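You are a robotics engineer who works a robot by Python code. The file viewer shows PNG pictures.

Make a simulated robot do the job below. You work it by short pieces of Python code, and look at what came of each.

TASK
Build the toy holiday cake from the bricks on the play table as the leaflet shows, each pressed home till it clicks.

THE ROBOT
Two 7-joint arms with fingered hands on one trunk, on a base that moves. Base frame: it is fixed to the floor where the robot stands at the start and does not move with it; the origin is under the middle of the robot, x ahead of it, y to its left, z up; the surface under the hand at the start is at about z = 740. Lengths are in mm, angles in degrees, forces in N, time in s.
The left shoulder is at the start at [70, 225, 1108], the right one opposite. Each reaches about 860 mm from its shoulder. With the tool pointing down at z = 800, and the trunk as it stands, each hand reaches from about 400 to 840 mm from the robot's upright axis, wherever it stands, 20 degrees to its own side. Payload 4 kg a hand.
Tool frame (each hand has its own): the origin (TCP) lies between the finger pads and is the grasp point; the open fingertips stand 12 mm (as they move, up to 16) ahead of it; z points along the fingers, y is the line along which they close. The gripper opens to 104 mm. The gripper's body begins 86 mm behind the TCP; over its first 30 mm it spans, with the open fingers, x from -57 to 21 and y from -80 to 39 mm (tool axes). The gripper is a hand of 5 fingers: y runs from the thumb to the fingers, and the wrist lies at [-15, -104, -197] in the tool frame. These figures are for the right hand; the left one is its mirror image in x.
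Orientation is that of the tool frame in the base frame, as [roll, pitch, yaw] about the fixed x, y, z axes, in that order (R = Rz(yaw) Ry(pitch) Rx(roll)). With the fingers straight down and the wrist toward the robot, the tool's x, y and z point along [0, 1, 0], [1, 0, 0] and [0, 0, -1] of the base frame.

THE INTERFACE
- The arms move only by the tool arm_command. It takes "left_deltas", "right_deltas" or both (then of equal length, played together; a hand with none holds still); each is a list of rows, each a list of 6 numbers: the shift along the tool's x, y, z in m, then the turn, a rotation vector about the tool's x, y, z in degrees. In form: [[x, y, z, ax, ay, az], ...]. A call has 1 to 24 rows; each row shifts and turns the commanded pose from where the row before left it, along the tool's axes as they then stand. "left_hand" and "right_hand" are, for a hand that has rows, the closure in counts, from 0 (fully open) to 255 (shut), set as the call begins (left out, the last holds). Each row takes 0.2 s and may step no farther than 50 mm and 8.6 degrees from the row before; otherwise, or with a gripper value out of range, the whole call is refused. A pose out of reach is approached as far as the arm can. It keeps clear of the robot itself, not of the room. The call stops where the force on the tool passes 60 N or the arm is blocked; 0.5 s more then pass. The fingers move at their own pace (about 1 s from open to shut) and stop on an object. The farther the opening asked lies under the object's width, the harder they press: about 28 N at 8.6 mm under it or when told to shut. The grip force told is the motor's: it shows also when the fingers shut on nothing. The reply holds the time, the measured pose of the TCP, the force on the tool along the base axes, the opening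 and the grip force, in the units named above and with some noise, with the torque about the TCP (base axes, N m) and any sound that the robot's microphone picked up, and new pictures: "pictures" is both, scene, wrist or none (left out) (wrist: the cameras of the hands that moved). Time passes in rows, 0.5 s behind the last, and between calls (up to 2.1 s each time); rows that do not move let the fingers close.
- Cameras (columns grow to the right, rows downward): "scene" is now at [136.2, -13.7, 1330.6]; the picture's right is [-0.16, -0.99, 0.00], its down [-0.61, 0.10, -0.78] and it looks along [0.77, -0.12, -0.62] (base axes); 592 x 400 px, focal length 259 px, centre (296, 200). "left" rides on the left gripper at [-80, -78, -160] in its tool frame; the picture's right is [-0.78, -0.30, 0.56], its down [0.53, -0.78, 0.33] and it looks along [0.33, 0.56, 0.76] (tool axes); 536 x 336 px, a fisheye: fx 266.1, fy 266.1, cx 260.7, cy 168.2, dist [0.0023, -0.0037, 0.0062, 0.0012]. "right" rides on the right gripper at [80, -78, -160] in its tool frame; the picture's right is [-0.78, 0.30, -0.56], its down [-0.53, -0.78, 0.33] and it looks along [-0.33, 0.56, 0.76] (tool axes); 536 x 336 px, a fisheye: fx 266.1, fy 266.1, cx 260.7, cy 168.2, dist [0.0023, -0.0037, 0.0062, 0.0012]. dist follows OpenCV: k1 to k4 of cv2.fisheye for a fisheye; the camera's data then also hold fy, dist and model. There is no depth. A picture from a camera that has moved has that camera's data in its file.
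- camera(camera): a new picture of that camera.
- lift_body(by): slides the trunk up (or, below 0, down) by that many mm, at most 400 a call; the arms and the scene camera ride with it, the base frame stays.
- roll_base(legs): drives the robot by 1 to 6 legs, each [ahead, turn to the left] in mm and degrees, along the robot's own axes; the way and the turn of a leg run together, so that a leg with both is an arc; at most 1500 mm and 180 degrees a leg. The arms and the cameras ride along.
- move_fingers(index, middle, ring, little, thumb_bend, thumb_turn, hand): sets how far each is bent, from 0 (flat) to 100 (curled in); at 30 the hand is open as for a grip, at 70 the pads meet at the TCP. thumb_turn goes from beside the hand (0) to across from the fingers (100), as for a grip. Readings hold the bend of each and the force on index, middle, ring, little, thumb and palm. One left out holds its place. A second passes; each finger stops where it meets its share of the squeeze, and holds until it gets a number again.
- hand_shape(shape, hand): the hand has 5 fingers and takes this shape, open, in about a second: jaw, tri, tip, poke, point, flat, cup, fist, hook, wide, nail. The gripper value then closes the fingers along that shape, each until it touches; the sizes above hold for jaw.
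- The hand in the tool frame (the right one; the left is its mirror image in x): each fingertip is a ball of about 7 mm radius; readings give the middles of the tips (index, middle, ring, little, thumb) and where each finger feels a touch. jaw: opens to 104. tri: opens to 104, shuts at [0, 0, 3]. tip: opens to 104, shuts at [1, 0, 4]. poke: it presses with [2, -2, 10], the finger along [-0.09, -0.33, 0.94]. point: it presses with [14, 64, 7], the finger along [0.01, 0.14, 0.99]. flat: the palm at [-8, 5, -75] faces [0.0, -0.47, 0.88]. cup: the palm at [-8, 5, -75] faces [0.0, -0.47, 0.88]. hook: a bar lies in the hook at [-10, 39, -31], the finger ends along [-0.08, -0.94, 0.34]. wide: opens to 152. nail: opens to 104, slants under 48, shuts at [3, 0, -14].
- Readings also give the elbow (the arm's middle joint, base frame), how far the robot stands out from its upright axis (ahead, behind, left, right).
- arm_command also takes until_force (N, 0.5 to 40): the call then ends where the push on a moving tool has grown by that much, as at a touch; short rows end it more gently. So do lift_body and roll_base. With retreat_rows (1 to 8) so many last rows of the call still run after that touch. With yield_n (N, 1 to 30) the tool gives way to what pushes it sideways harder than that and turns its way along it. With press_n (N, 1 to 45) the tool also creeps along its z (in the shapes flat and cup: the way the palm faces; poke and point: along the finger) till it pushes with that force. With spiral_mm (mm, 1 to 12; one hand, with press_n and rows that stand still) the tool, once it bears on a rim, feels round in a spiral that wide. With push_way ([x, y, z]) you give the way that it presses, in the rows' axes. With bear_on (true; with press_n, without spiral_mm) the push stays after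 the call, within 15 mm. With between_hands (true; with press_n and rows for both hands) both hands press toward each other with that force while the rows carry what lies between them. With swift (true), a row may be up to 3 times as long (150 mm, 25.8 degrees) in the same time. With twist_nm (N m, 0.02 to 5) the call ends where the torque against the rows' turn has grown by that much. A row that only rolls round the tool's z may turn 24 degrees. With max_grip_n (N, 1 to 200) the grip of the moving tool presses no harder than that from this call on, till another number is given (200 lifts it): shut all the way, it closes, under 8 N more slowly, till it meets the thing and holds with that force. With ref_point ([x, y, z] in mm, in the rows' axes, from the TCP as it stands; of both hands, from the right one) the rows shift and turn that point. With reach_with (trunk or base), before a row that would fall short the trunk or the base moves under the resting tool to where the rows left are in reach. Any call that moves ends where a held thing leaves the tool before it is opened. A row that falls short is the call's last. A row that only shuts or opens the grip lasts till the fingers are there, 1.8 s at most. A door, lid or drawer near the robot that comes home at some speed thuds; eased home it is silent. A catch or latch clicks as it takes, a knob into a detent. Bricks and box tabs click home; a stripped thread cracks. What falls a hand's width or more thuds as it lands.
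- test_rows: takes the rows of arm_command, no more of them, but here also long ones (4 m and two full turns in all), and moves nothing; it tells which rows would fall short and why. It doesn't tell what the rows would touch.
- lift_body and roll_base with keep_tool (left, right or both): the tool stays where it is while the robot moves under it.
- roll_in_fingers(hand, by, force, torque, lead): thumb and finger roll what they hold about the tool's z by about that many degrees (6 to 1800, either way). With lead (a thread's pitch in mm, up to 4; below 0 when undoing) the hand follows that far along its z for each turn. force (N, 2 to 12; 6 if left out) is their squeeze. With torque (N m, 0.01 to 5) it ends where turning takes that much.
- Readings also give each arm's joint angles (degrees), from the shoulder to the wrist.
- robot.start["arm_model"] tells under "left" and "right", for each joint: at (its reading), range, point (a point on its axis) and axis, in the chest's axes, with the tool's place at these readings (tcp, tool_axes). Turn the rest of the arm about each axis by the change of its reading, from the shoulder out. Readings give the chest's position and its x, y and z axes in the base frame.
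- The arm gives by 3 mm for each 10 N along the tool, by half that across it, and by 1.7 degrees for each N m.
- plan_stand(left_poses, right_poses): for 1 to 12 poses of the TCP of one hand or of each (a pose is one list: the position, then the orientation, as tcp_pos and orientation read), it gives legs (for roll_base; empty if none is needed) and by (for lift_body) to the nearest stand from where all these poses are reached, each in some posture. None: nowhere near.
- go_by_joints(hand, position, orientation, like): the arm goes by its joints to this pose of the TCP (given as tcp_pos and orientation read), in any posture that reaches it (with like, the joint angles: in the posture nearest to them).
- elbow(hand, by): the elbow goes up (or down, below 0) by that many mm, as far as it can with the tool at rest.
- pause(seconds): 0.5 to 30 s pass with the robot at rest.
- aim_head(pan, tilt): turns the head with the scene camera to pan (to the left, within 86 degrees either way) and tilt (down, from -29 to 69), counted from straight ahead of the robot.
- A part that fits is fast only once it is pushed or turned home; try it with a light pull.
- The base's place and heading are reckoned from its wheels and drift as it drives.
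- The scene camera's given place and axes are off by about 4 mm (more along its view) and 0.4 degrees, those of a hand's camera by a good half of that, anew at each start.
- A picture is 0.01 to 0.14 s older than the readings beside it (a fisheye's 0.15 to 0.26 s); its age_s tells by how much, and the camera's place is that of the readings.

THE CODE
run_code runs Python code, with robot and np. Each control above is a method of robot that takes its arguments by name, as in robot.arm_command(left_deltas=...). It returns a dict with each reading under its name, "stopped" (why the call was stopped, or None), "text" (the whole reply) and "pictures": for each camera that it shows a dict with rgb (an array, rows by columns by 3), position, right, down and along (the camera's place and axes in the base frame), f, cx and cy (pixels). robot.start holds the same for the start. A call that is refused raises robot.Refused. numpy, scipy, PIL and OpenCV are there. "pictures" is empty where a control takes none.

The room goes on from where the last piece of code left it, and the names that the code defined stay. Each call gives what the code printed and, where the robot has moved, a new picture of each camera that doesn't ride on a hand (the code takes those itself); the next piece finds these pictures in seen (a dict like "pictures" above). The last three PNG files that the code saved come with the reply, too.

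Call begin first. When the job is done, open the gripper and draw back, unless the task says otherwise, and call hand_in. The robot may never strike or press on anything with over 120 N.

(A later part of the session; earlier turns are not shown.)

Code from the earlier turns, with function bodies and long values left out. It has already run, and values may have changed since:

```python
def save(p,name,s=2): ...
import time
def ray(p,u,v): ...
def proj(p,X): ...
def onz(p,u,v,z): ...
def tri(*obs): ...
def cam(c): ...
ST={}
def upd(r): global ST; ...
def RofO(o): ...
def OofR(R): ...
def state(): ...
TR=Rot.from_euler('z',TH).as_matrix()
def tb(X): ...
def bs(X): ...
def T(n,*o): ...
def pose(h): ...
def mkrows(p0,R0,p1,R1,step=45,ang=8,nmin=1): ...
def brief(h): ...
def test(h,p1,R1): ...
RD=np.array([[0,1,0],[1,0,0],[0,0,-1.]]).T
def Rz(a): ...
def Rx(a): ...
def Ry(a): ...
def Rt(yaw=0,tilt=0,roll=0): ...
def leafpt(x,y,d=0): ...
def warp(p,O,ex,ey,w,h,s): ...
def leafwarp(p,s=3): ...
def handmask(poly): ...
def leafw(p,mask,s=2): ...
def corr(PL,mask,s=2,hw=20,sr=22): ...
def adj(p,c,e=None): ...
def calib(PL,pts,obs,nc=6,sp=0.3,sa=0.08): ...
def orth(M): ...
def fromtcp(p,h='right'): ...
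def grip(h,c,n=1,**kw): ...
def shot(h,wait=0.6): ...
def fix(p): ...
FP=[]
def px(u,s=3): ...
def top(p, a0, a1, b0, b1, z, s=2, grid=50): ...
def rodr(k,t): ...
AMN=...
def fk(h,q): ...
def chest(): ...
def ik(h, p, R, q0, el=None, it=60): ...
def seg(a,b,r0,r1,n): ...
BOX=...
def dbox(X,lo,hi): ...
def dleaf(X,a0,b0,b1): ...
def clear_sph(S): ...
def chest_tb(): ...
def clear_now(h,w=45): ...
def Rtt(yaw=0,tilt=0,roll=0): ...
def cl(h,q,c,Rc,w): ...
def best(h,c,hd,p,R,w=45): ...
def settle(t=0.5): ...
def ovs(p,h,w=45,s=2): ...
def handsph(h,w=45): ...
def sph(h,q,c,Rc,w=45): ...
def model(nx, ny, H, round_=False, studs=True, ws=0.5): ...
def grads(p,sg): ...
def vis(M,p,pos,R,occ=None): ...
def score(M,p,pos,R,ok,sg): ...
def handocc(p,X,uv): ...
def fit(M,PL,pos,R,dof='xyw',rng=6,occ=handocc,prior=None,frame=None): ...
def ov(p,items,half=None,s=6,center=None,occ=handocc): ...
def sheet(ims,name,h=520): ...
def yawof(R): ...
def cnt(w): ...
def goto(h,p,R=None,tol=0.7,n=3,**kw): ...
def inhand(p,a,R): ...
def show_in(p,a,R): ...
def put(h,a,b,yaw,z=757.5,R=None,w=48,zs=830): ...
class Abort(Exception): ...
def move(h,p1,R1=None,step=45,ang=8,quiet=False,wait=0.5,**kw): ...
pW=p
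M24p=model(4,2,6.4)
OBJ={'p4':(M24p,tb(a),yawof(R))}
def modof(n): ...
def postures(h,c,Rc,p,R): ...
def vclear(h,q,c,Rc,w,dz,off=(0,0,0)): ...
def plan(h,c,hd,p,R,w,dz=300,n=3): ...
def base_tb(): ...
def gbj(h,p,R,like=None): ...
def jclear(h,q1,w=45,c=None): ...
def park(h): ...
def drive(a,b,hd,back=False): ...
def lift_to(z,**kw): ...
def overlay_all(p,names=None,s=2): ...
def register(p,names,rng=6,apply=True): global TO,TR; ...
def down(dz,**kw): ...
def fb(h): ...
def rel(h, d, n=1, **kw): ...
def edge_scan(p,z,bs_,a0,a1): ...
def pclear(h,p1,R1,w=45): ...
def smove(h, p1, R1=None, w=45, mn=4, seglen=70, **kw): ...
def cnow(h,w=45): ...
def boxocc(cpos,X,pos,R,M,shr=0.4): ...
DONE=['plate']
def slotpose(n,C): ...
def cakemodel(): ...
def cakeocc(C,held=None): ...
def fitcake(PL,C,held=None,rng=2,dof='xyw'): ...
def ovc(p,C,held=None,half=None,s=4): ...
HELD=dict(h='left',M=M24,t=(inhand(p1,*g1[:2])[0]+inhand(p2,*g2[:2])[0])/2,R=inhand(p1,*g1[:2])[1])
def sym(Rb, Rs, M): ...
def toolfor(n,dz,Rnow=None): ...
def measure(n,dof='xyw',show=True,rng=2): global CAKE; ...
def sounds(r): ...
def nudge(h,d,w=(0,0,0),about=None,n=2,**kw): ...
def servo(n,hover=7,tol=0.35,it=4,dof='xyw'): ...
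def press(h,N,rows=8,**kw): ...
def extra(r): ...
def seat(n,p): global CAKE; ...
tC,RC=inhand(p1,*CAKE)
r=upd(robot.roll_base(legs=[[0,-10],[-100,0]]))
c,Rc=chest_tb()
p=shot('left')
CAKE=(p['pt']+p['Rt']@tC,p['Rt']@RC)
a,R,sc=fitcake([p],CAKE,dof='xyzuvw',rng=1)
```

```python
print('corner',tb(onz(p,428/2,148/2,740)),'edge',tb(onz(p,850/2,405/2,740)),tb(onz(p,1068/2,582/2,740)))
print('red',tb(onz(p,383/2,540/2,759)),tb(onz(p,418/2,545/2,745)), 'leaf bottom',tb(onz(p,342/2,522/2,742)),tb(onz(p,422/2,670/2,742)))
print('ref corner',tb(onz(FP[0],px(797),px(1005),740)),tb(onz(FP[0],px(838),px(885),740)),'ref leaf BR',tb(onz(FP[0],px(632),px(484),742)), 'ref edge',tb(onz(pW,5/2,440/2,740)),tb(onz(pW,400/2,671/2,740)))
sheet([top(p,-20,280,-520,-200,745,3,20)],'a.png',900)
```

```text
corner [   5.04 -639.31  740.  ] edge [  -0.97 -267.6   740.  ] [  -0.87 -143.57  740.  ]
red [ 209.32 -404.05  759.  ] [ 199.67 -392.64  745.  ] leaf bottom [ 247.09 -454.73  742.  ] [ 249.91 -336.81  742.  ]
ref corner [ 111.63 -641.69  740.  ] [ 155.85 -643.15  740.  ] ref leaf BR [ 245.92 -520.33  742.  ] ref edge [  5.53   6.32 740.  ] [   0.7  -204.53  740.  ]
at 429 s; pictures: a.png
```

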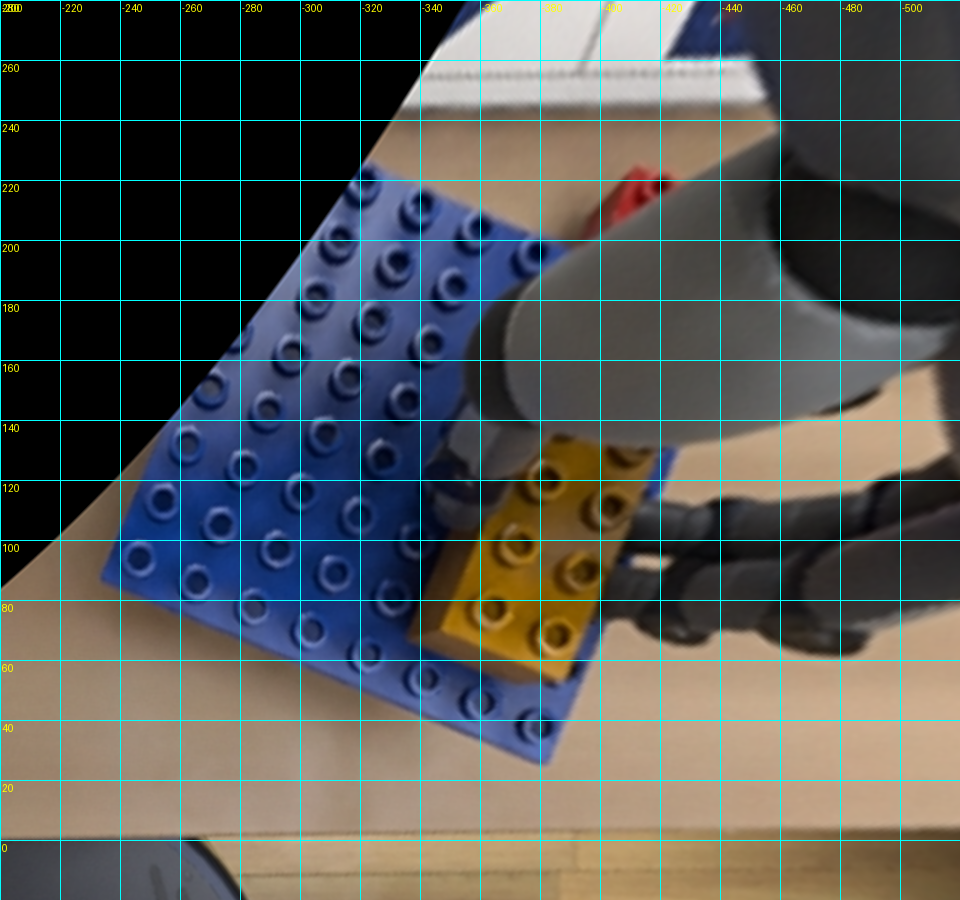

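```python
down(35); r=down(16,until_force=3); print(r['stopped'] if r else None); fb('left')
grip('left',cnt(46),3); down(-120)
p=shot('left'); CAKE=fitcake([p],(np.r_[a[:2],740],TR@Rz(yawof(R))),rng=3)[:2]; print(tb(CAKE[0]),yawof(CAKE[1]))
lift_to(1400)
del OBJ['o3']; del OBJ['plate']
c,Rc=chest(); q,e=ik('left',np.array([420,260,-110.]),RD,[50,42,-30,130,47,-105,50]); print(jclear('left',q))
ovc(p,CAKE).save('a.png')
```

```text
the force on the tool changed by as much as was asked; the commanded pose is now the measured one
left tb=[  86.3  -343.34  764.6 ] o=[-179.8   -0.2   -6.8] F=[0.2 0.4 0.4] w=24.1 g=24.9 
    [[-7.1, 18.9, 3.3], [9.1, 19.3, 3.5], [25.2, -3.4, -66.0], [37.1, -5.6, -70.0], [0.5, -21.4, 3.0]] [12.2, 11.5, 0.0, 0.0, 23.7, 0.0] [[-8.4, 15.5, 2.8], [8.9, 15.5, 3.3], None, None, [1.4, -16.8, 3.2]]
[ 113.26 -319.53  740.  ] -22.765365916339825
(256.4, 'gus2_3', 18)
at 441 s; pictures: scene, a.png
```

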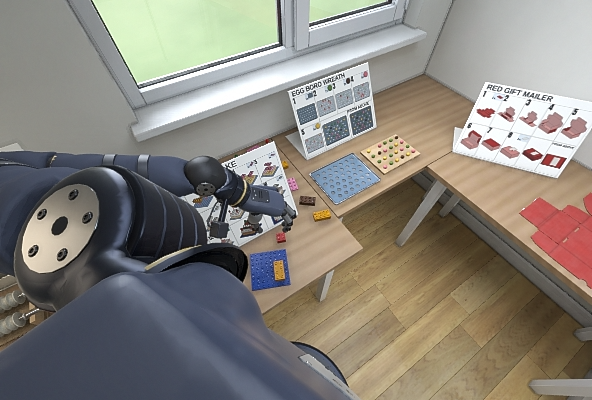

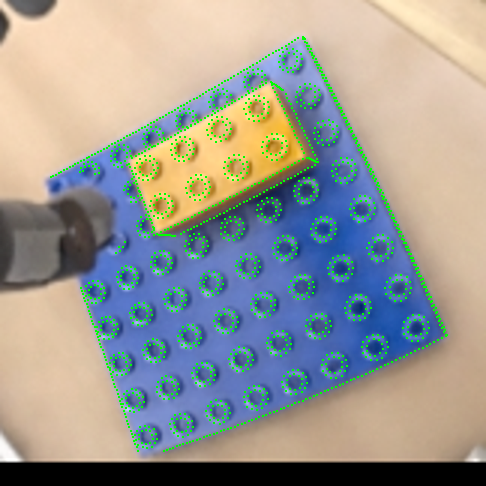

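```python
_register=register
def register(p,names,rng=6):
    global CAKE
    ct=(tb(CAKE[0]),yawof(CAKE[1])); _register(p,names,rng); CAKE=(bs(ct[0]),TR@Rz(ct[1]))
park('left')
upd(robot.roll_base(legs=[[187,0]])); upd(robot.roll_base(legs=[[0,-base_tb()[1]]])); upd(robot.roll_base(legs=[[-65,0]])); settle(); print(base_tb())
upd(robot.aim_head(pan=0,tilt=52))
lift_to(1300)
move('right',bs([150,-480,900]),Rt(20))
p=shot('right'); register(p,['w3','w4','red','p4','p3','spare'],rng=9)
CAKE=fitcake([p],CAKE,rng=4)[:2]; print(tb(CAKE[0]),yawof(CAKE[1]))
overlay_all(p).save('a.png')
```

```text
park path (256.4, 'gus2_3', 18)
(array([-301.95, -328.27]), np.float64(0.45656040798579944))
  w3 [ 2.25 -2.08] 7.2;  w4 [ 1.6 -2.7] 8.5;  red [ 0.82 -2.67] 6.9;
 reg dyaw -0.19 res [0.73 0.44 0.22]
[ 111.16 -320.96  740.  ] -23.40291561622999
at 461 s; pictures: scene, a.png
```

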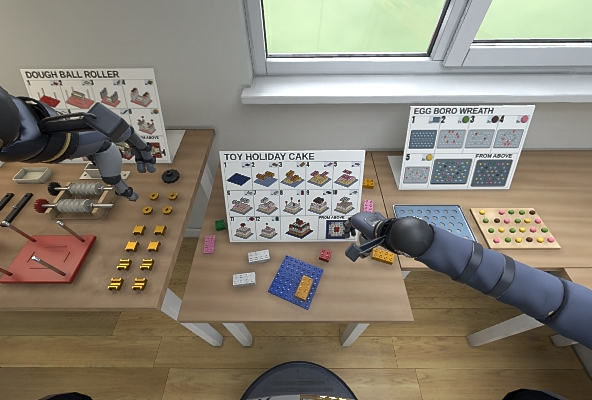

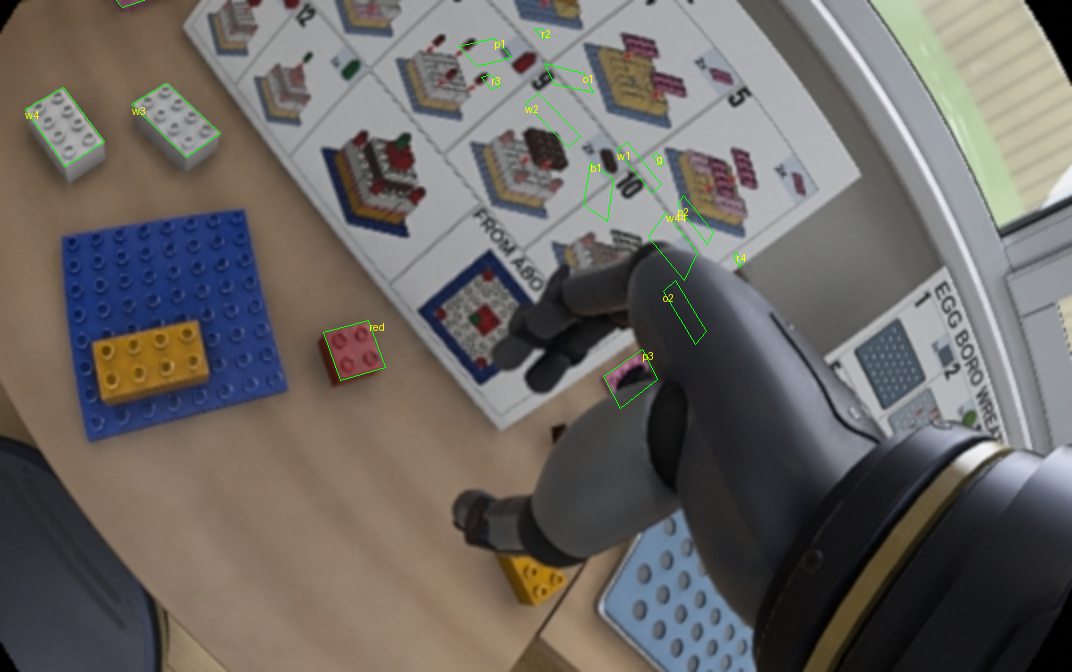

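```python
CV=[]
for yw in (-25,20,66,110,156):
    Rg=Rt(yw); tgt=CAKE[0]+[0,0,70]+Rg@np.array([-20,30,0.])
    t=test('right',tgt,Rg)['text'].split('\n')[0]
    if 'every row' not in t: print(yw,t[:200]); continue
    move('right',tgt,Rg); p=shot('right'); CV.append(p)
    a,R,sc=fitcake([p],CAKE,rng=3); a2,R2,sc2=fitcake([p],(a,R),rng=0,dof='xyzw'); print(yw,tb(a),round(yawof(R),2),tb(a2),np.array(ST['right_joint angles']))
    p['fit']=(a,R,a2)
```

```text
-25 [ 111.93 -319.86  740.  ] -23.2 [ 112.01 -320.2   739.22] [ 19.3  10.8 -62.7  96.7 -14.8 -94.   85.4]
20 [ 110.91 -319.88  740.  ] -23.37 [ 111.33 -320.27  738.16] [ 28.5  22.4 -70.   98.7   4.8 -64.6  54.5]
66 [ 111.56 -321.93  740.  ] -23.44 [ 112.05 -321.82  737.94] [ 48.3  26.1 -88.   91.2  47.5 -38.4   6.1]
110 [ 111.09 -320.89  740.  ] -23.35 [ 111.2  -320.68  739.01] [ 56.4  18.4 -93.7  76.8  96.3 -47.5 -64. ]
156 [ 111.56 -321.98  740.  ] -23.38 [ 111.47 -321.78  739.17] [  58.6    6.   -95.4   62.1  103.2  -75.1 -105.2]
at 476 s; pictures: scene
```

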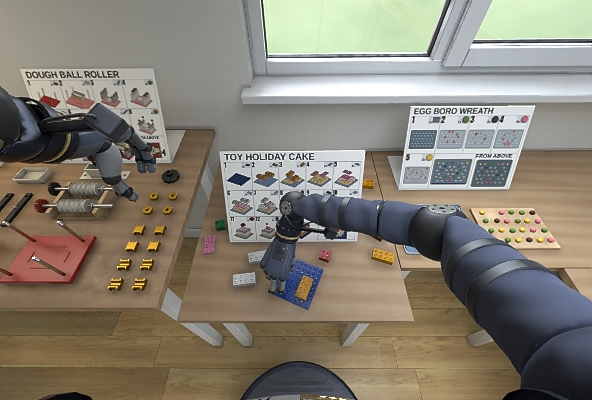

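```python
wrap=lambda x:(x+180)%360-180
def look(h,n,rng=4,p=None):
    M,x,y=OBJ[n]; p=shot(h) if p is None else p
    a,R,sc=fit(M,[p],bs(x),TR@Rz(y),'xy' if M['nx']==1 else 'xyw',rng=rng)
    OBJ[n]=(M,tb(a),yawof(R)); print(n,tb(a)[:2],round(yawof(R),1),'moved',(tb(a)-x)[:2],'sc',round(sc,1)); return p,a,R
def graspR(n,yaw,tilt=0,roll=0):
    M,x,y=OBJ[n]
    if M['nx']>1: yaw=yaw+((y-yaw+45)%90-45)
    return Rt(yaw,tilt,roll)
def approach(h,n,yaw,offx=0,zg=18.5,w=46,tilt=0,roll=0,hover=45,guard=True):
    # offx: where the piece's centre is to lie along the tool's x
    def tgt(z):
        R=graspR(n,yaw,tilt,roll); ex=R[:,0]*[1,1,0]; ex/=np.linalg.norm(ex)
        return bs(OBJ[n][1])+[0,0,z-3.5]-3.5*R[:,2]-offx*ex,R
    smove(h,*tgt(zg+hover),w=w,step=25,**{h+'_hand':cnt(w)})
    look(h,n)
    move(h,*tgt(zg+hover*0.55),step=10); 
    move(h,*tgt(zg),step=6,until_force=4)
    p,a,R=look(h,n,rng=1.5)
    t,Rr=tgt(zg); d=t-p['pt']
    if np.linalg.norm(d)>1.0:
        nudge(h,d); p,a,R=look(h,n,rng=1.5)
    show_in(p,a,R); return p,a,R
def close(h,n,force=25,lift=40,**kw):
    global HELD
    M=OBJ[n][0]
    grip(h,255,2,max_grip_n=force,**kw); settle(); fb(h)
    p1,a,R=look(h,n,rng=2); t,Rh=inhand(p1,a,R); show_in(p1,a,R)
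    nudge(h,[0,0,lift],n=int(lift/6)+1)
    p2=shot(h); b=fit(M,[p2],p2['pt']+p2['Rt']@t,p2['Rt']@Rh,'xyuvw' if M['nx']>1 else 'xy',rng=1.5); show_in(p2,*b[:2]); print('w',ST[h+'_grip_width'],'g',ST[h+'_grip_force'],'sc',b[2])
    HELD=dict(h=h,M=M,t=t,R=Rh,n=n)
    return [ov(p1,[(M,a,R)],half=55,s=5),ov(p2,[(M,*b[:2])],half=55,s=5)]
move('right',bs([140,-450,850]),Rt(66)); move('right',bs([185,-600,830]),Rt(0))
p=shot('right'); overlay_all(p).save('a.png')
print(tb(onz(FP[1],px(1000),px(850),760)))
```

```text
[ 182.52 -580.26  760.  ]
at 483 s; pictures: scene, a.png
```

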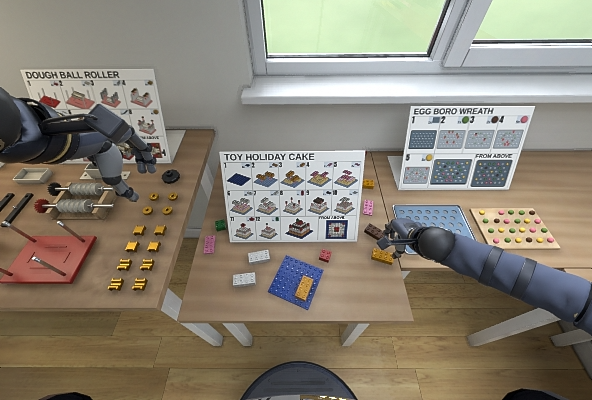

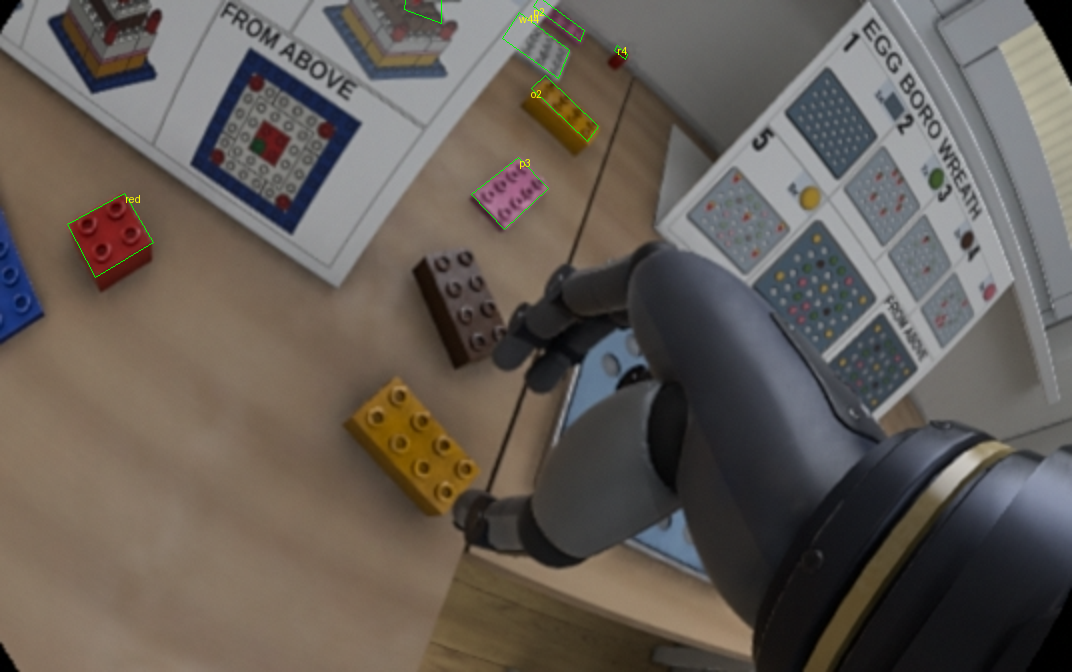

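```python
def seed(n,p,u1,u2,z=763.7,s=2):
    A=tb(onz(p,px(u1[0],s),px(u1[1],s),z));B=tb(onz(p,px(u2[0],s),px(u2[1],s),z)); d=B-A
    OBJ[n]=(modof(n),np.r_[(A+B)[:2]/2,740],np.degrees(np.arctan2(d[1],d[0])))
seed('o4',p,(387,406),(455,480)); seed('b2',p,(453,261),(489,338))
look('right','o4',p=p); look('right','b2',p=p); look('right','p3',p=p)
p,a,R=approach('right','o4',-25)
ims=close('right','o4'); sheet(ims,'a.png',500)
```

```text
o4 [ 186.79 -591.4 ] -108.9 moved [ 0.45 -0.81] sc 7.2
b2 [ 273.55 -584.18] -129.1 moved [ 1.59 -1.57] sc 8.5
p3 [ 381.93 -579.95] -14.0 moved [-0.14 -0.32] sc 6.4
o4 [ 187.36 -591.62] -109.3 moved [ 0.58 -0.22] sc 6.9
o4 [ 186.21 -590.38] -109.2 moved [-1.15  1.24] sc 6.1
o4 [ 187.53 -591.7 ] -108.9 moved [ 1.32 -1.32] sc 6.1
in hand [ 0.47  0.39 19.64] tilt x,y [ 0.04 -0.  ] yaw -0.71
right tb=[ 186.41 -592.22  759.7 ] o=[-180.    -0.1   85.6] F=[-0.1 -0.3 -0.2] w=22.0 g=25.3 
    [[8.1, 18.4, 3.2], [-9.0, 17.7, 4.4], [-25.2, -7.0, -64.6], [-35.8, -7.0, -70.1], [0.1, -22.3, 2.6]] [12.8, 11.5, 0.1, 0.0, 24.5, 0.0] [[9.5, 15.3, 3.7], [-9.1, 13.5, 4.5], None, None, [-0.2, -16.7, 3.1]]
o4 [ 185.27 -590.84] -110.5 moved [-2.26  0.85] sc 6.4
in hand [ 0.43 -2.08 19.64] tilt x,y [0.1 0. ] yaw 0.9
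in hand [-0.57 -2.22 19.63] tilt x,y [1.86 0.43] yaw 0.78
w 21.4 g 25.3 sc 6.067698203248442
at 495 s; pictures: scene, a.png
```

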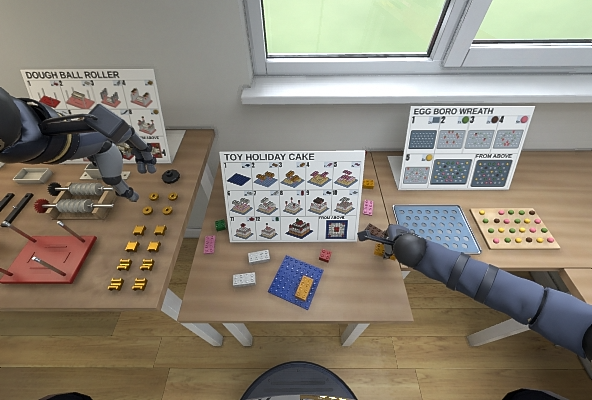

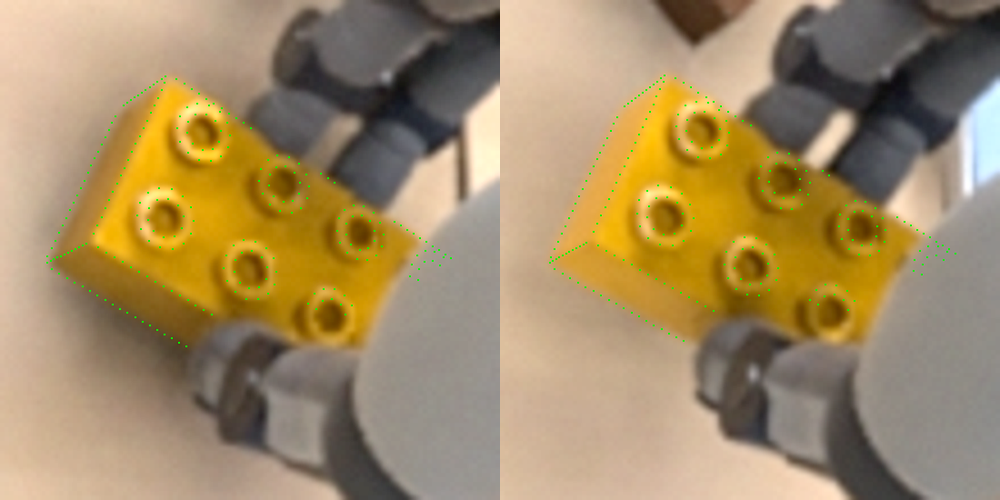

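```python
def servo(n,hover=7,tol=0.45,it=5,dof='xyw',gain=0.85):
    h=HELD['h']
    for i in range(it):
        m=measure(n,dof); d=m['d']+[0,0,hover]; w=np.array([0,0,m['w'][2]])
        if np.linalg.norm(d[:2])<tol and abs(w[2])<0.7 and abs(d[2])<2: break
        if abs(d[2])<1.2: d[2]=0
        if abs(w[2])<0.4: w*=0
        nudge(h,d*gain,w*gain,m['held'][1])
    return m
def bring(n,yaw,zs=None,hover=8):
    h=HELD['h']; pt,Rr=toolfor(n,0,Rt(yaw))
    zs=max(pose(h)[0][2],pt[2]+60) if zs is None else zs
    p0=pose(h)[0]
    if p0[2]<zs-3: move(h,np.r_[p0[:2],zs],step=20)
    smove(h,np.r_[pt[:2],zs],Rr,step=25,seglen=150,w=32)
    move(h,pt+[0,0,hover+22],Rr,step=15)
    m=measure(n,rng=3); nudge(h,m['d']+[0,0,hover],[0,0,m['w'][2]],m['held'][1],n=5)
    return servo(n,hover-1)
m=bring('oB',67)
r=nudge('right',[0,0,-8],n=8,until_force=3); fb('right')
m=measure('oB'); m['im'].save('a.png')
```

```text
oB: to go (tb) [ -0.89  -0.13 -29.52] turn [ 0.04 -0.33 -1.63] sc 6.7 7.3 cake [ 110.87 -321.29] -23.5 F [-0.6  0.3 -0.4]
oB: to go (tb) [-0.12  1.31 -8.78] turn [ 0.15 -0.35  0.72] sc 6.5 7.6 cake [ 111.07 -320.45] -23.4 F [-0.3 -1.1 -0.9]
oB: to go (tb) [ 0.8  -0.28 -7.81] turn [ 0.09 -0.35 -0.1 ] sc 6.6 7.9 cake [ 111.65 -320.75] -23.3 F [-0.6  0.   0.1]
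oB: to go (tb) [ 0.48  0.58 -7.81] turn [ 0.16 -0.39 -0.53] sc 6.4 7.7 cake [ 110.48 -321.3 ] -23.4 F [-0.7 -0.4 -0.9]
oB: to go (tb) [ 0.43 -0.55 -7.18] turn [ 0.1  -0.36  0.19] sc 6.5 7.7 cake [ 111.59 -320.98] -23.5 F [-0.3  0.  -0.5]
oB: to go (tb) [-0.51 -0.51 -6.77] turn [ 0.11 -0.41  0.3 ] sc 6.3 7.5 cake [ 111.18 -320.49] -23.5 F [ 0.5 -1.  -1.4]
STOP stopped in row 7 (right hand): the force on the tool changed by as much as was asked; the commanded pose now l
right tb=[ 139.63 -296.72  768.4 ] o=[-179.7   -0.4  171.4] F=[-0.7 -0.9  0.6] w=21.5 g=24.6 
    [[7.8, 18.4, 4.1], [-8.8, 19.1, 4.3], [-24.2, -3.6, -64.8], [-36.8, -5.6, -70.3], [-0.7, -21.9, 2.8]] [13.0, 11.7, 0.1, 0.1, 24.6, 0.0] [[7.5, 13.8, 4.3], [-9.3, 14.2, 3.9], None, None, [-1.5, -16.6, 2.8]]
oB: to go (tb) [ 0.08 -0.23 -1.99] turn [ 0.16 -0.37  0.1 ] sc 6.8 7.6 cake [ 110.9  -321.42] -23.9 F [-0.9  0.   0.5]
at 514 s; pictures: scene, a.png
```

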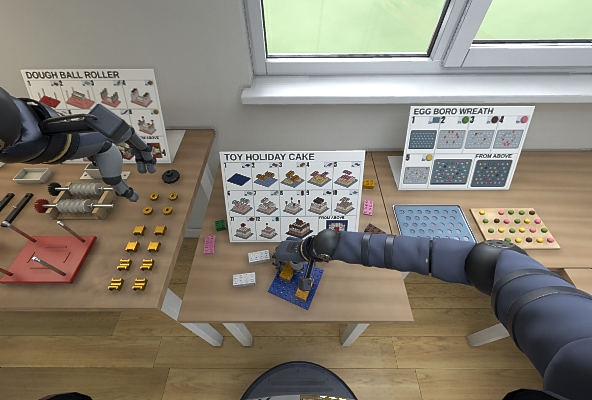

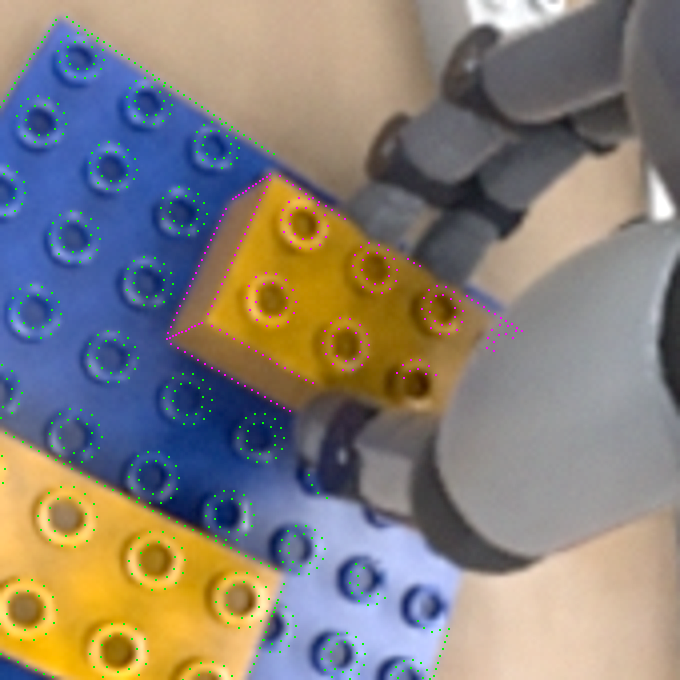

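```python
def push(h,levels=(20,28),rows=10):
    for N in levels:
        r=press(h,N,rows); print(N,extra(r),'z',ST[h+'_tcp_pos'][2],ST[h+'_wrist_force'],ST[h+'_finger forces'])
        if any('click' in s for s in extra(r)): return True
    return False
ok=push('right'); fb('right')
p=shot('right'); hd=seat('oB',p); ovc(p,CAKE,hd,half=70,s=5).save('a.png')
```

```text
20 [] z 765.7 [-0.7, -4.0, 20.3] [11.9, 12.2, 0.0, 0.1, 28.7, 0.0]
28 ['heard: click'] z 762.5 [-1.8, -5.3, 26.9] [12.1, 12.4, 0.0, 0.0, 30.2, 0.1]
right tb=[ 141.44 -294.62  762.5 ] o=[179.7  -0.1 171.5] F=[-1.8 -5.3 26.9] w=24.2 g=25.1 
    [[8.0, 15.8, 3.2], [-9.1, 15.3, 2.2], [-24.2, -3.6, -64.8], [-36.8, -5.6, -70.3], [-0.6, -24.3, 2.3]] [12.1, 12.4, 0.0, 0.0, 30.2, 0.1] [[8.0, 12.2, 2.8], [-9.1, 11.5, 2.3], None, None, [-0.9, -19.9, 2.5]]
oB height -0.4 lean [-0.5   0.09] 6.7
at 519 s; pictures: scene, a.png
```

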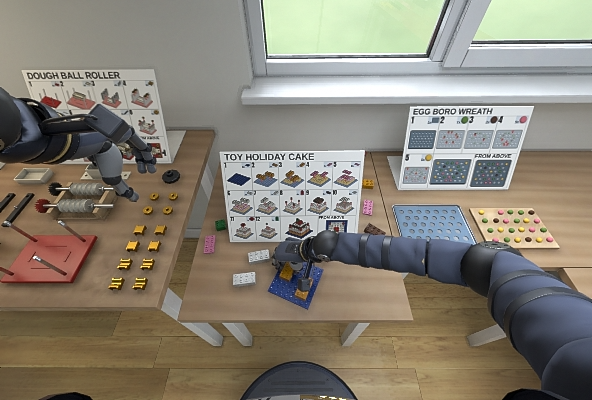

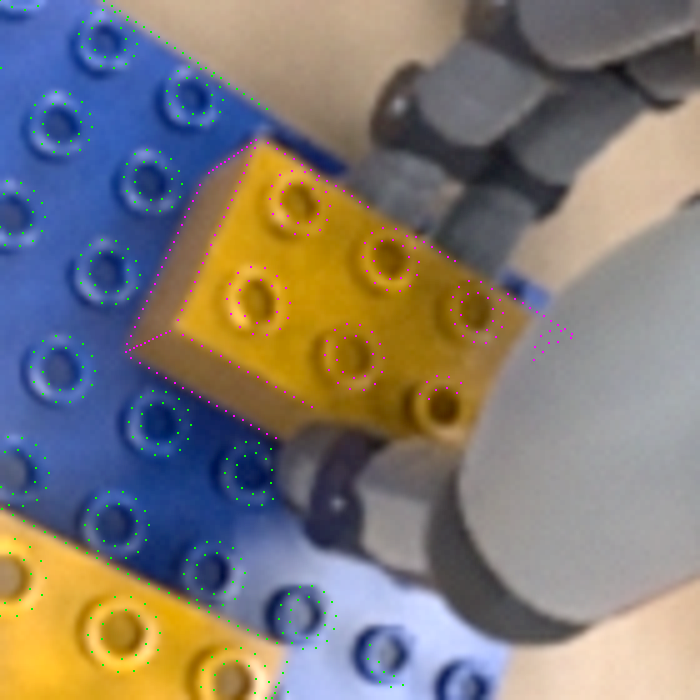

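```python
def letgo(h,w=42,up=40):
    press(h,1.5,10); grip(h,cnt(w),2); nudge(h,[0,0,up],n=int(up/6)+1); settle()
letgo('right'); DONE.append('oB'); del OBJ['o4']
move('right',pose('right')[0]+[0,0,40])
print(test('right',bs([232,-35,800]),Rt(96))['text'].split('\n')[0])
lift_to(1220)  if False else None
print(pclear('right',bs([200,-60,850]),Rt(96)),pclear('right',bs([232,-35,751]),Rt(96)))
```

```text
right hand would fall short: row 2 (row 2: the arm would meet the robot's body; short by 83.0 mm and 9.0 degrees; no clear posture reaches the last pose from here; it does with the base 100.0 mm ahead and 0.0 to the left and the trunk moved by -150.0; with reach_with the robot looks for a place from which the rows are in reach)
((46.1, 'leaf', 18, np.float64(91.4)), np.float64(91.4)) ((8.8, 'leaf', 16, np.float64(131.8)), np.float64(175.0))
at 526 s; pictures: scene
```

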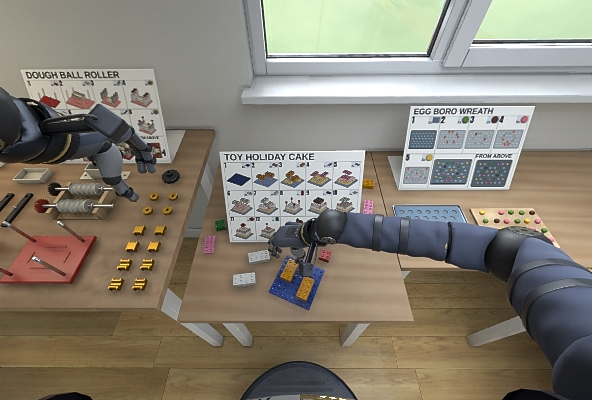

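```python
move('right',bs([150,-560,900]),Rt(76)); print(brief('right'))
for tg in ([300,-640,850],[382,-620,820],[382,-580,751]):
    print(test('right',bs(tg),Rt(76))['text'].split('\n')[0][:200],pclear('right',bs(tg),Rt(76)))
c,Rc=chest_tb()
for cz in (1300,1220,1150):
    print(cz,[(r[0],r[1].round()) for r in plan('right',[c[0],c[1],cz],Rc,[382,-580,751],Rtt(76),45,dz=40,n=2)])
```

```text
right tb=[ 150.3  -559.55  899.4 ] o=[ 179.9    0.1 -178.9] F=[-0.5 -0.1  0.2] w=43.7 g=0.1 el=[ -89.71 -839.44 1218.2 ] q=[ 59.2  63.8 -87.9 100.8 102.9 -40.6 -54.6] stop=None
every row is in reach ((56.8, 'leaf', 8, np.float64(0.0)), np.float64(0.0))
right hand would fall short: row 2 (row 2: the arm is stretched; short by 49.0 mm and 0.0 degrees; the last pose is in reach with the trunk moved by -150.0 mm; with reach_with the robot looks for a pl ((21.5, 'leaf', 2, np.float64(0.0)), np.float64(56.0))
right hand would fall short: row 2 (row 2: the arm is stretched; short by 72.0 mm and 0.0 degrees; the last pose is in reach with the trunk moved by -200.0 mm; with reach_with the robot looks for a pl ((-6.3, 'leaf', 2, np.float64(0.0)), np.float64(82.8))
1300 []
1220 []
1150 []
at 528 s; pictures: scene
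```

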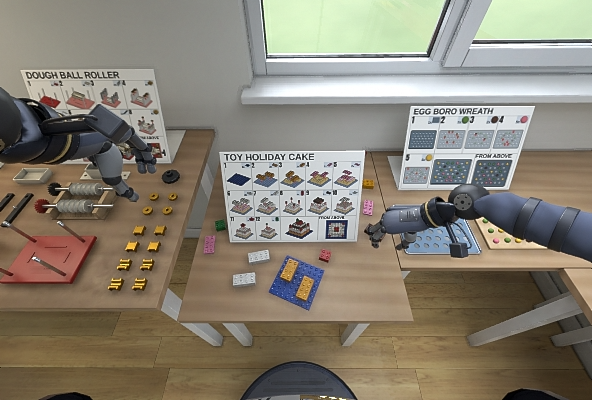

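```python
def hclear(h,p,R,w):
    H=handsph(h,w); H=H[[i for i in range(len(H)) if i not in (0,7,11)]]; H[:,:3]=H[:,:3]@R.T+p; return clear_sph(H)
for n in ['o1','o2','p1','p2','p3','p4','w1','w2','b1','w44','r1','r2','r3','r4','g']:
    M,x,y=OBJ[n]; z=757 if M['H']>10 else 751
    for h in ('right','left'):
        out=[]
        if M['nx']==1:
            for yw in range(-120,150,30):
                m=max((hclear(h,np.r_[x[:2],z],Rtt(yw,0,ro),26)[0]-abs(ro)*0.15,ro) for ro in (-35,-25,-12,0,12,25,35))
                if m[0]>3: out.append(f"{yw}/r{m[1]}:{m[0]+abs(m[1])*0.15:.0f}")
        else:
            for k in range(4):
                yw=wrap(y+90*k); w=44 if (k%2==1 and M['ny']==2) else 76
                cc=hclear(h,np.r_[x[:2],z],Rtt(yw),w)
                if cc[0]>0: out.append(f"{yw:.0f}/w{w}:{cc[0]:.0f}{cc[1]}")
        print(n,x[:2].round(),h,' '.join(out))
```

```text
o1 [ 607. -303.] right -26/w76:30wall 64/w44:25sill
o1 [ 607. -303.] left -26/w76:30wall 64/w44:26wall
o2 [ 495. -583.] right 83/w76:28eleaf -97/w76:44sill -7/w44:20leaf
o2 [ 495. -583.] left 173/w44:7sill -97/w76:30leaf
p1 [ 528. -232.] right 0/w76:6leaf 90/w44:51leaf -90/w44:38sill
p1 [ 528. -232.] left 0/w76:6leaf 90/w44:38sill -90/w44:37gus1_2
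p2 [ 660. -534.] right 
p2 [ 660. -534.] left 
p3 [ 382. -580.] right 76/w44:22foot 166/w76:35foot
p3 [ 382. -580.] left 76/w44:22foot 166/w76:36foot
p4 [232. -35.] right 7/w76:10leaf 97/w44:12ltab
p4 [232. -35.] left -173/w76:6lparts
w1 [ 600. -437.] right 1/w44:44wall
w1 [ 600. -437.] left 1/w44:44wall
w2 [ 520. -342.] right 99/w76:35gus2_2 -81/w76:44sill
w2 [ 520. -342.] left 99/w76:31sill -81/w76:31leaf
b1 [ 501. -430.] right 118/w44:36sill -152/w76:11gus2_0 -62/w44:17leaf
b1 [ 501. -430.] left 118/w44:8gus2_0 -152/w76:3sill
w44 [ 578. -533.] right 5/w76:56leaf 95/w76:7sill -85/w76:17wall
w44 [ 578. -533.] left 5/w76:49leaf 95/w76:3wall -85/w76:20sill
r1 [ 658. -155.] right -90/r35:32 -60/r35:19 60/r-35:8 90/r-35:18 120/r-35:15
r1 [ 658. -155.] left -90/r35:18 -60/r35:8 60/r-35:19 90/r-35:10
r2 [ 631. -231.] right -120/r35:10 -90/r35:22 -60/r35:37 -30/r35:30 0/r0:19 30/r-35:29 60/r-25:25 90/r-35:45 120/r-35:26
r2 [ 631. -231.] left -120/r35:35 -90/r25:34 -60/r35:31 -30/r35:29 0/r0:19 30/r-35:30 60/r-35:45 90/r-35:22 120/r-35:10
r3 [ 478. -277.] right -120/r-12:26 -90/r-25:38 -60/r-25:34 -30/r-35:19 30/r35:17 60/r35:34 90/r25:39 120/r0:24
r3 [ 478. -277.] left -120/r0:24 -90/r-25:39 -60/r-35:34 -30/r-35:18 30/r35:12 60/r25:34 90/r25:38 120/r12:26
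r4 [ 670. -609.] right -90/r35:10
r4 [ 670. -609.] left 
g [ 652. -444.] right -90/r35:12 -60/r35:24 -30/r35:9 30/r-35:8 60/r-35:14 90/r-35:24 120/r-35:16
g [ 652. -444.] left -120/r35:16 -90/r35:24 -60/r35:14 -30/r35:8 30/r-35:9 60/r-35:24 90/r-35:12
at 528 s; pictures: none, as the robot has not moved
```

```python
def entry(h,p,R,w,hov=45):
    bestv=None
    for o in [(0,0),(-30,0),(-60,0),(-90,0),(-120,0),(30,0),(60,0),(90,0),(-60,-60),(-60,60),(0,-60),(0,60),(-100,-50),(-100,50),(50,-50),(50,50),(-90,90),(-90,-90)]:
        e=np.array(p)+[o[0],o[1],hov]
        m=min([hclear(h,np.r_[e[:2],z],R,w)[0] for z in np.arange(e[2],1080,20)]+[hclear(h,e+(np.array(p)+[0,0,hov]-e)*t,R,w)[0] for t in (0.3,0.6,1)])
        s=min(m,25)-0.05*np.hypot(*o)
        if bestv is None or s>bestv[0]: bestv=(s,m,e)
    return bestv[2],bestv[1]
def fplan(h,p,R,w,hds,czs=(1130,1190),base=(-170,-334),hov=45):
    p=np.array(p,float); e,m=entry(h,p,R,w,hov); print('entry',e.round(),m,'hand at goal',hclear(h,p,R,w)); out=[]
    rg=AMN[h]['rng']
    for hd in hds:
        Rc=Rz(hd)
        for cz in czs:
            c=np.array([base[0],base[1],cz+0.])
            for q in postures(h,c,Rc,e,R):
                cv=vclear(h,q,c,Rc,w,300); qq=q; cs=[cv]; er=0; mg=99
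                for pp in (e+(p+[0,0,hov]-e)*0.5,p+[0,0,hov],p):
                    qq,ee=ik(h,Rc.T@(pp-c),Rc.T@R,qq,it=20); er=max(er,ee); cs.append(cl(h,qq,c,Rc,w)); mg=min(mg,np.min(np.minimum(qq-rg[:,0],rg[:,1]-qq)))
                if er<1: out.append((min(min(cs)[0],30)+0.4*min(mg,20)+0.1*min(qq[3],60),hd,cz,min(cs),q,round(mg)))
    out.sort(key=lambda r:-r[0]); seen_=set()
    for r in out:
        if (r[1],r[2]) in seen_: continue
        seen_.add((r[1],r[2])); print('  hd',r[1],'cz',r[2],r[3],r[4].round().astype(int),'margin',r[5])
    return e,out
t0=time.time()
PL3=fplan('right',[382,-580,751],Rtt(76),45,(0,20,40))
PLo2=fplan('right',[495,-583,757],Rtt(-7),45,(20,40,60))
PLo2b=fplan('right',[495,-583,757],Rtt(83),76,(20,40,60))
PLo1=fplan('right',[607,-303,757],Rtt(64),45,(45,60))
print(time.time()-t0)
```

```text
entry [ 442. -580.  796.] 37.3 hand at goal (21.4, 'foot', 0)
  hd 0 cz 1130 (21.4, 'foot', 0) [  91   41 -120   64  145  -49  -80] margin 21
  hd 0 cz 1190 (21.4, 'foot', 0) [  75   40 -100   57  131  -52  -79] margin 36
  hd 20 cz 1130 (21.4, 'foot', 0) [ 73  78 -94  83 126 -50 -70] margin 38
  hd 20 cz 1190 (21.4, 'foot', 0) [ 69  73 -99  77 134 -44 -79] margin 28
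  hd 40 cz 1130 (21.4, 'foot', 0) [  69  107 -102   90  -38   45   95] margin 31
  hd 40 cz 1190 (21.4, 'foot', 0) [-31 109 -42  84  31  40  43] margin 36
entry [ 525. -583.  802.] -1.7 hand at goal (20.3, 'leaf', 29)
  hd 20 cz 1130 (-1.7, 'leaf', 31) [  81   71 -102   93   49  -50   69] margin 43
  hd 20 cz 1190 (-1.7, 'leaf', 31) [  74   67 -104   88   43  -44   75] margin 42
  hd 40 cz 1130 (-1.7, 'leaf', 31) [  4 109 -50 103  43 -29  96] margin 35
  hd 40 cz 1190 (-1.7, 'leaf', 31) [ 16  98 -61  97  35 -31  96] margin 40
  hd 60 cz 1130 (-1.7, 'leaf', 31) [  32  123 -101  103    6  -14  138] margin 21
  hd 60 cz 1190 (-1.7, 'leaf', 31) [  52  117 -116   97   10  -18  126] margin 15
entry [ 495. -583.  802.] 45.4 hand at goal (27.4, 'eleaf', 28)
  hd 40 cz 1130 (27.4, 'eleaf', 28) [  90   99 -115   73  -41   59   91] margin 23
  hd 60 cz 1130 (27.4, 'eleaf', 28) [  30  112 -110   70   23   61   46] margin 30
  hd 20 cz 1130 (27.4, 'eleaf', 28) [ 72  67 -88  63 129 -63 -81] margin 33
  hd 20 cz 1190 (27.4, 'eleaf', 28) [ 65  63 -88  57 133 -60 -89] margin 28
  hd 40 cz 1190 (27.4, 'eleaf', 28) [  29   92  -71   67  159  -52 -105] margin 3
  hd 60 cz 1190 (27.4, 'eleaf', 28) [  49  106 -126   64   22   59   45] margin 3
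entry [ 547. -303.  802.] 9.3 hand at goal (25.2, 'sill', 29)
  hd 60 cz 1130 (9.5, 'leaf', 33) [ 65 103 -95  92 117 -26 -33] margin 24
  hd 60 cz 1190 (9.5, 'leaf', 33) [  64   97 -104   87  -49   18  133] margin 37
  hd 45 cz 1190 (9.5, 'leaf', 33) [ 58  76 -85  80 104 -28 -26] margin 44
  hd 45 cz 1130 (9.5, 'leaf', 33) [ 114   75 -145   86  -60   24  151] margin 8
9.920736074447632
at 528 s; pictures: none, as the robot has not moved
```

```python
move('right',bs([120,-560,1100]),Rt(76)); lift_to(1440)
upd(robot.roll_base(legs=[[132,0]])); upd(robot.roll_base(legs=[[0,20-base_tb()[1]]])); settle(); print(base_tb(),brief('right'))
def goentry(h,e,R,q,cz,w):
    c,Rc=chest_tb(); pe=np.array(e)+[0,0,c[2]-cz]
    qq,er=ik(h,Rc.T@(pe-c),Rc.T@R,q); cc=jclear(h,qq,w); print('entry',pe.round(),qq.round(),round(er,1),cc)
    if er>1 or cc[0]<25: raise Abort('joint path')
    gbj(h,bs(pe),TR@R,qq); print(brief(h))
goentry('right',PL3[0],Rtt(76),[69,73,-99,77,134,-44,-79],1170,45)
p=shot('right'); register(p,['p3','b2','o2','red','b1','w44','w2'],rng=7.5)
overlay_all(p).save('a.png')
```

```text
(array([-171.27, -326.9 ]), np.float64(19.646821785205795)) right tb=[ 301.63 -403.58 1241.8 ] o=[-180.    -0.2 -159.5] F=[ 0.5 -0.2 -0.7] w=43.7 g=0.1 el=[ 170.31 -777.56 1429.5 ] q=[ 79.5  75.2 -78.8 119.4 109.3 -61.3 -36.6] stop=None
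entry [ 442. -580. 1068.] [ 72.  75. -99.  78. 132. -47. -77.] 0.0 (84.8, 'leaf', 0)
right tb=[ 441.31 -581.38 1068.1 ] o=[-179.9   -0.3 -178.7] F=[-0.1 -0.4 -0.1] w=43.7 g=0.0 el=[ 169.27 -778.31 1398.3 ] q=[ 67.1  74.9 -92.5  78.  129.6 -48.1 -76.1] stop=None
  p3 [-1.02 -3.92] 5.8;  b2 [ 1.43 -4.9 ] 4.2;  o2 [-5.18 -6.06] 5.3;  red [-1.18 -3.6 ] 7.7;  b1 [-2.84 -7.03] 5.5;  w44 [-5.27 -6.02] 6.5;  w2 [-4.39 -5.64] 5.8;
 reg dyaw -0.39 res [3.46 5.71 0.92 1.94 1.09 1.44 1.83]
at 540 s; pictures: scene, a.png
```

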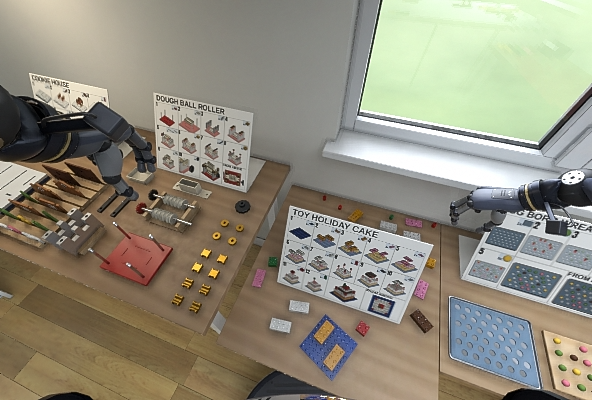

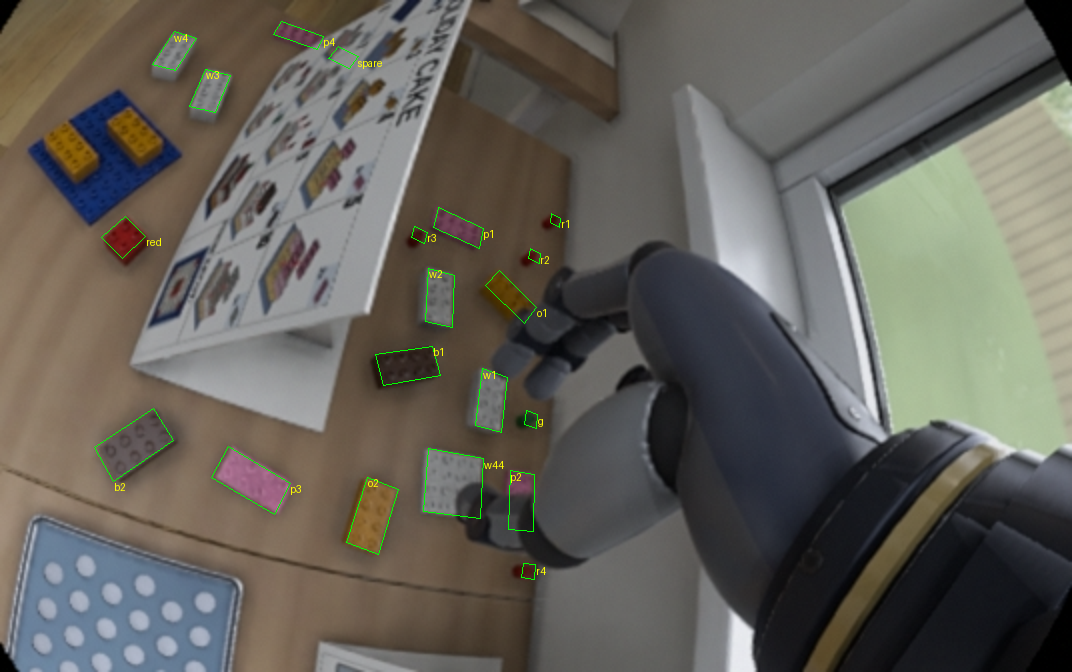

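```python
BOX['tray']=([180,-900,730],[410,-658,756]); BOX['lpins']=([60,240,860],[480,1500,1000])
def descend(h,e,R,w,cz=None):
    p0=tb(pose(h)[0]); move(h,bs([e[0],e[1],p0[2]]),TR@R)
    c,Rc=chest_tb(); dz=p0[2]-e[2]; o='left' if h=='right' else 'right'
    c1=vclear(h,ST[h+'_joint angles'],c-[0,0,dz],Rc,w,dz); c2=vclear(o,ST[o+'_joint angles'],c-[0,0,dz],Rc,60,dz); print('descent',c1,c2)
    if c1[0]<6 or c2[0]<20: raise Abort('descent')
    r=down(dz,**(dict(until_force=6) if c1[0]<15 else {}))
    if r: raise Abort('touched on the way down')
descend('right',PL3[0],Rtt(76),45)
p,a,R=approach('right','p3',76,zg=16,w=44,hover=35)
r=nudge('right',[0,0,-9],n=6,until_force=2.5); fb('right')
p,a,R=look('right','p3',rng=1.5); show_in(p,a,R); ov(p,[(M24p,a,R)],half=55,s=6).save('a.png')
```

```text
descent (38.2, 'leaf', 4) (153.1, 'lpins', 16)
p3 [ 385.21 -578.56] -14.1 moved [3.28 1.38] sc 6.6
p3 [ 385.57 -577.85] -14.1 moved [0.35 0.71] sc 7.0
in hand [ 0.11 -0.17 16.04] tilt x,y [-0.02 -0.07] yaw -0.58
STOP stopped in row 5 (right hand): the force on the tool changed by as much as was asked; the commanded pose now l
right tb=[ 385.94 -578.13  751.1 ] o=[-179.9    0.  -179.9] F=[ 0.2  0.8 -0.1] w=44.6 g=0.1 
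    [[9.6, 28.9, 3.8], [-8.4, 28.6, 4.5], [-25.6, -7.1, -54.7], [-36.3, -7.9, -61.8], [0.4, -29.1, 2.3]] [0.1, 0.3, 0.0, 0.1, 0.1, 0.1] [None, [-13.5, 27.2, 12.7], None, None, None]
p3 [ 385.54 -578.94] -13.9 moved [-0.02 -1.09] sc 7.2
in hand [ 0.19 -0.52 11.59] tilt x,y [-0.07 -0.02] yaw -0.71
at 554 s; pictures: scene, a.png
```

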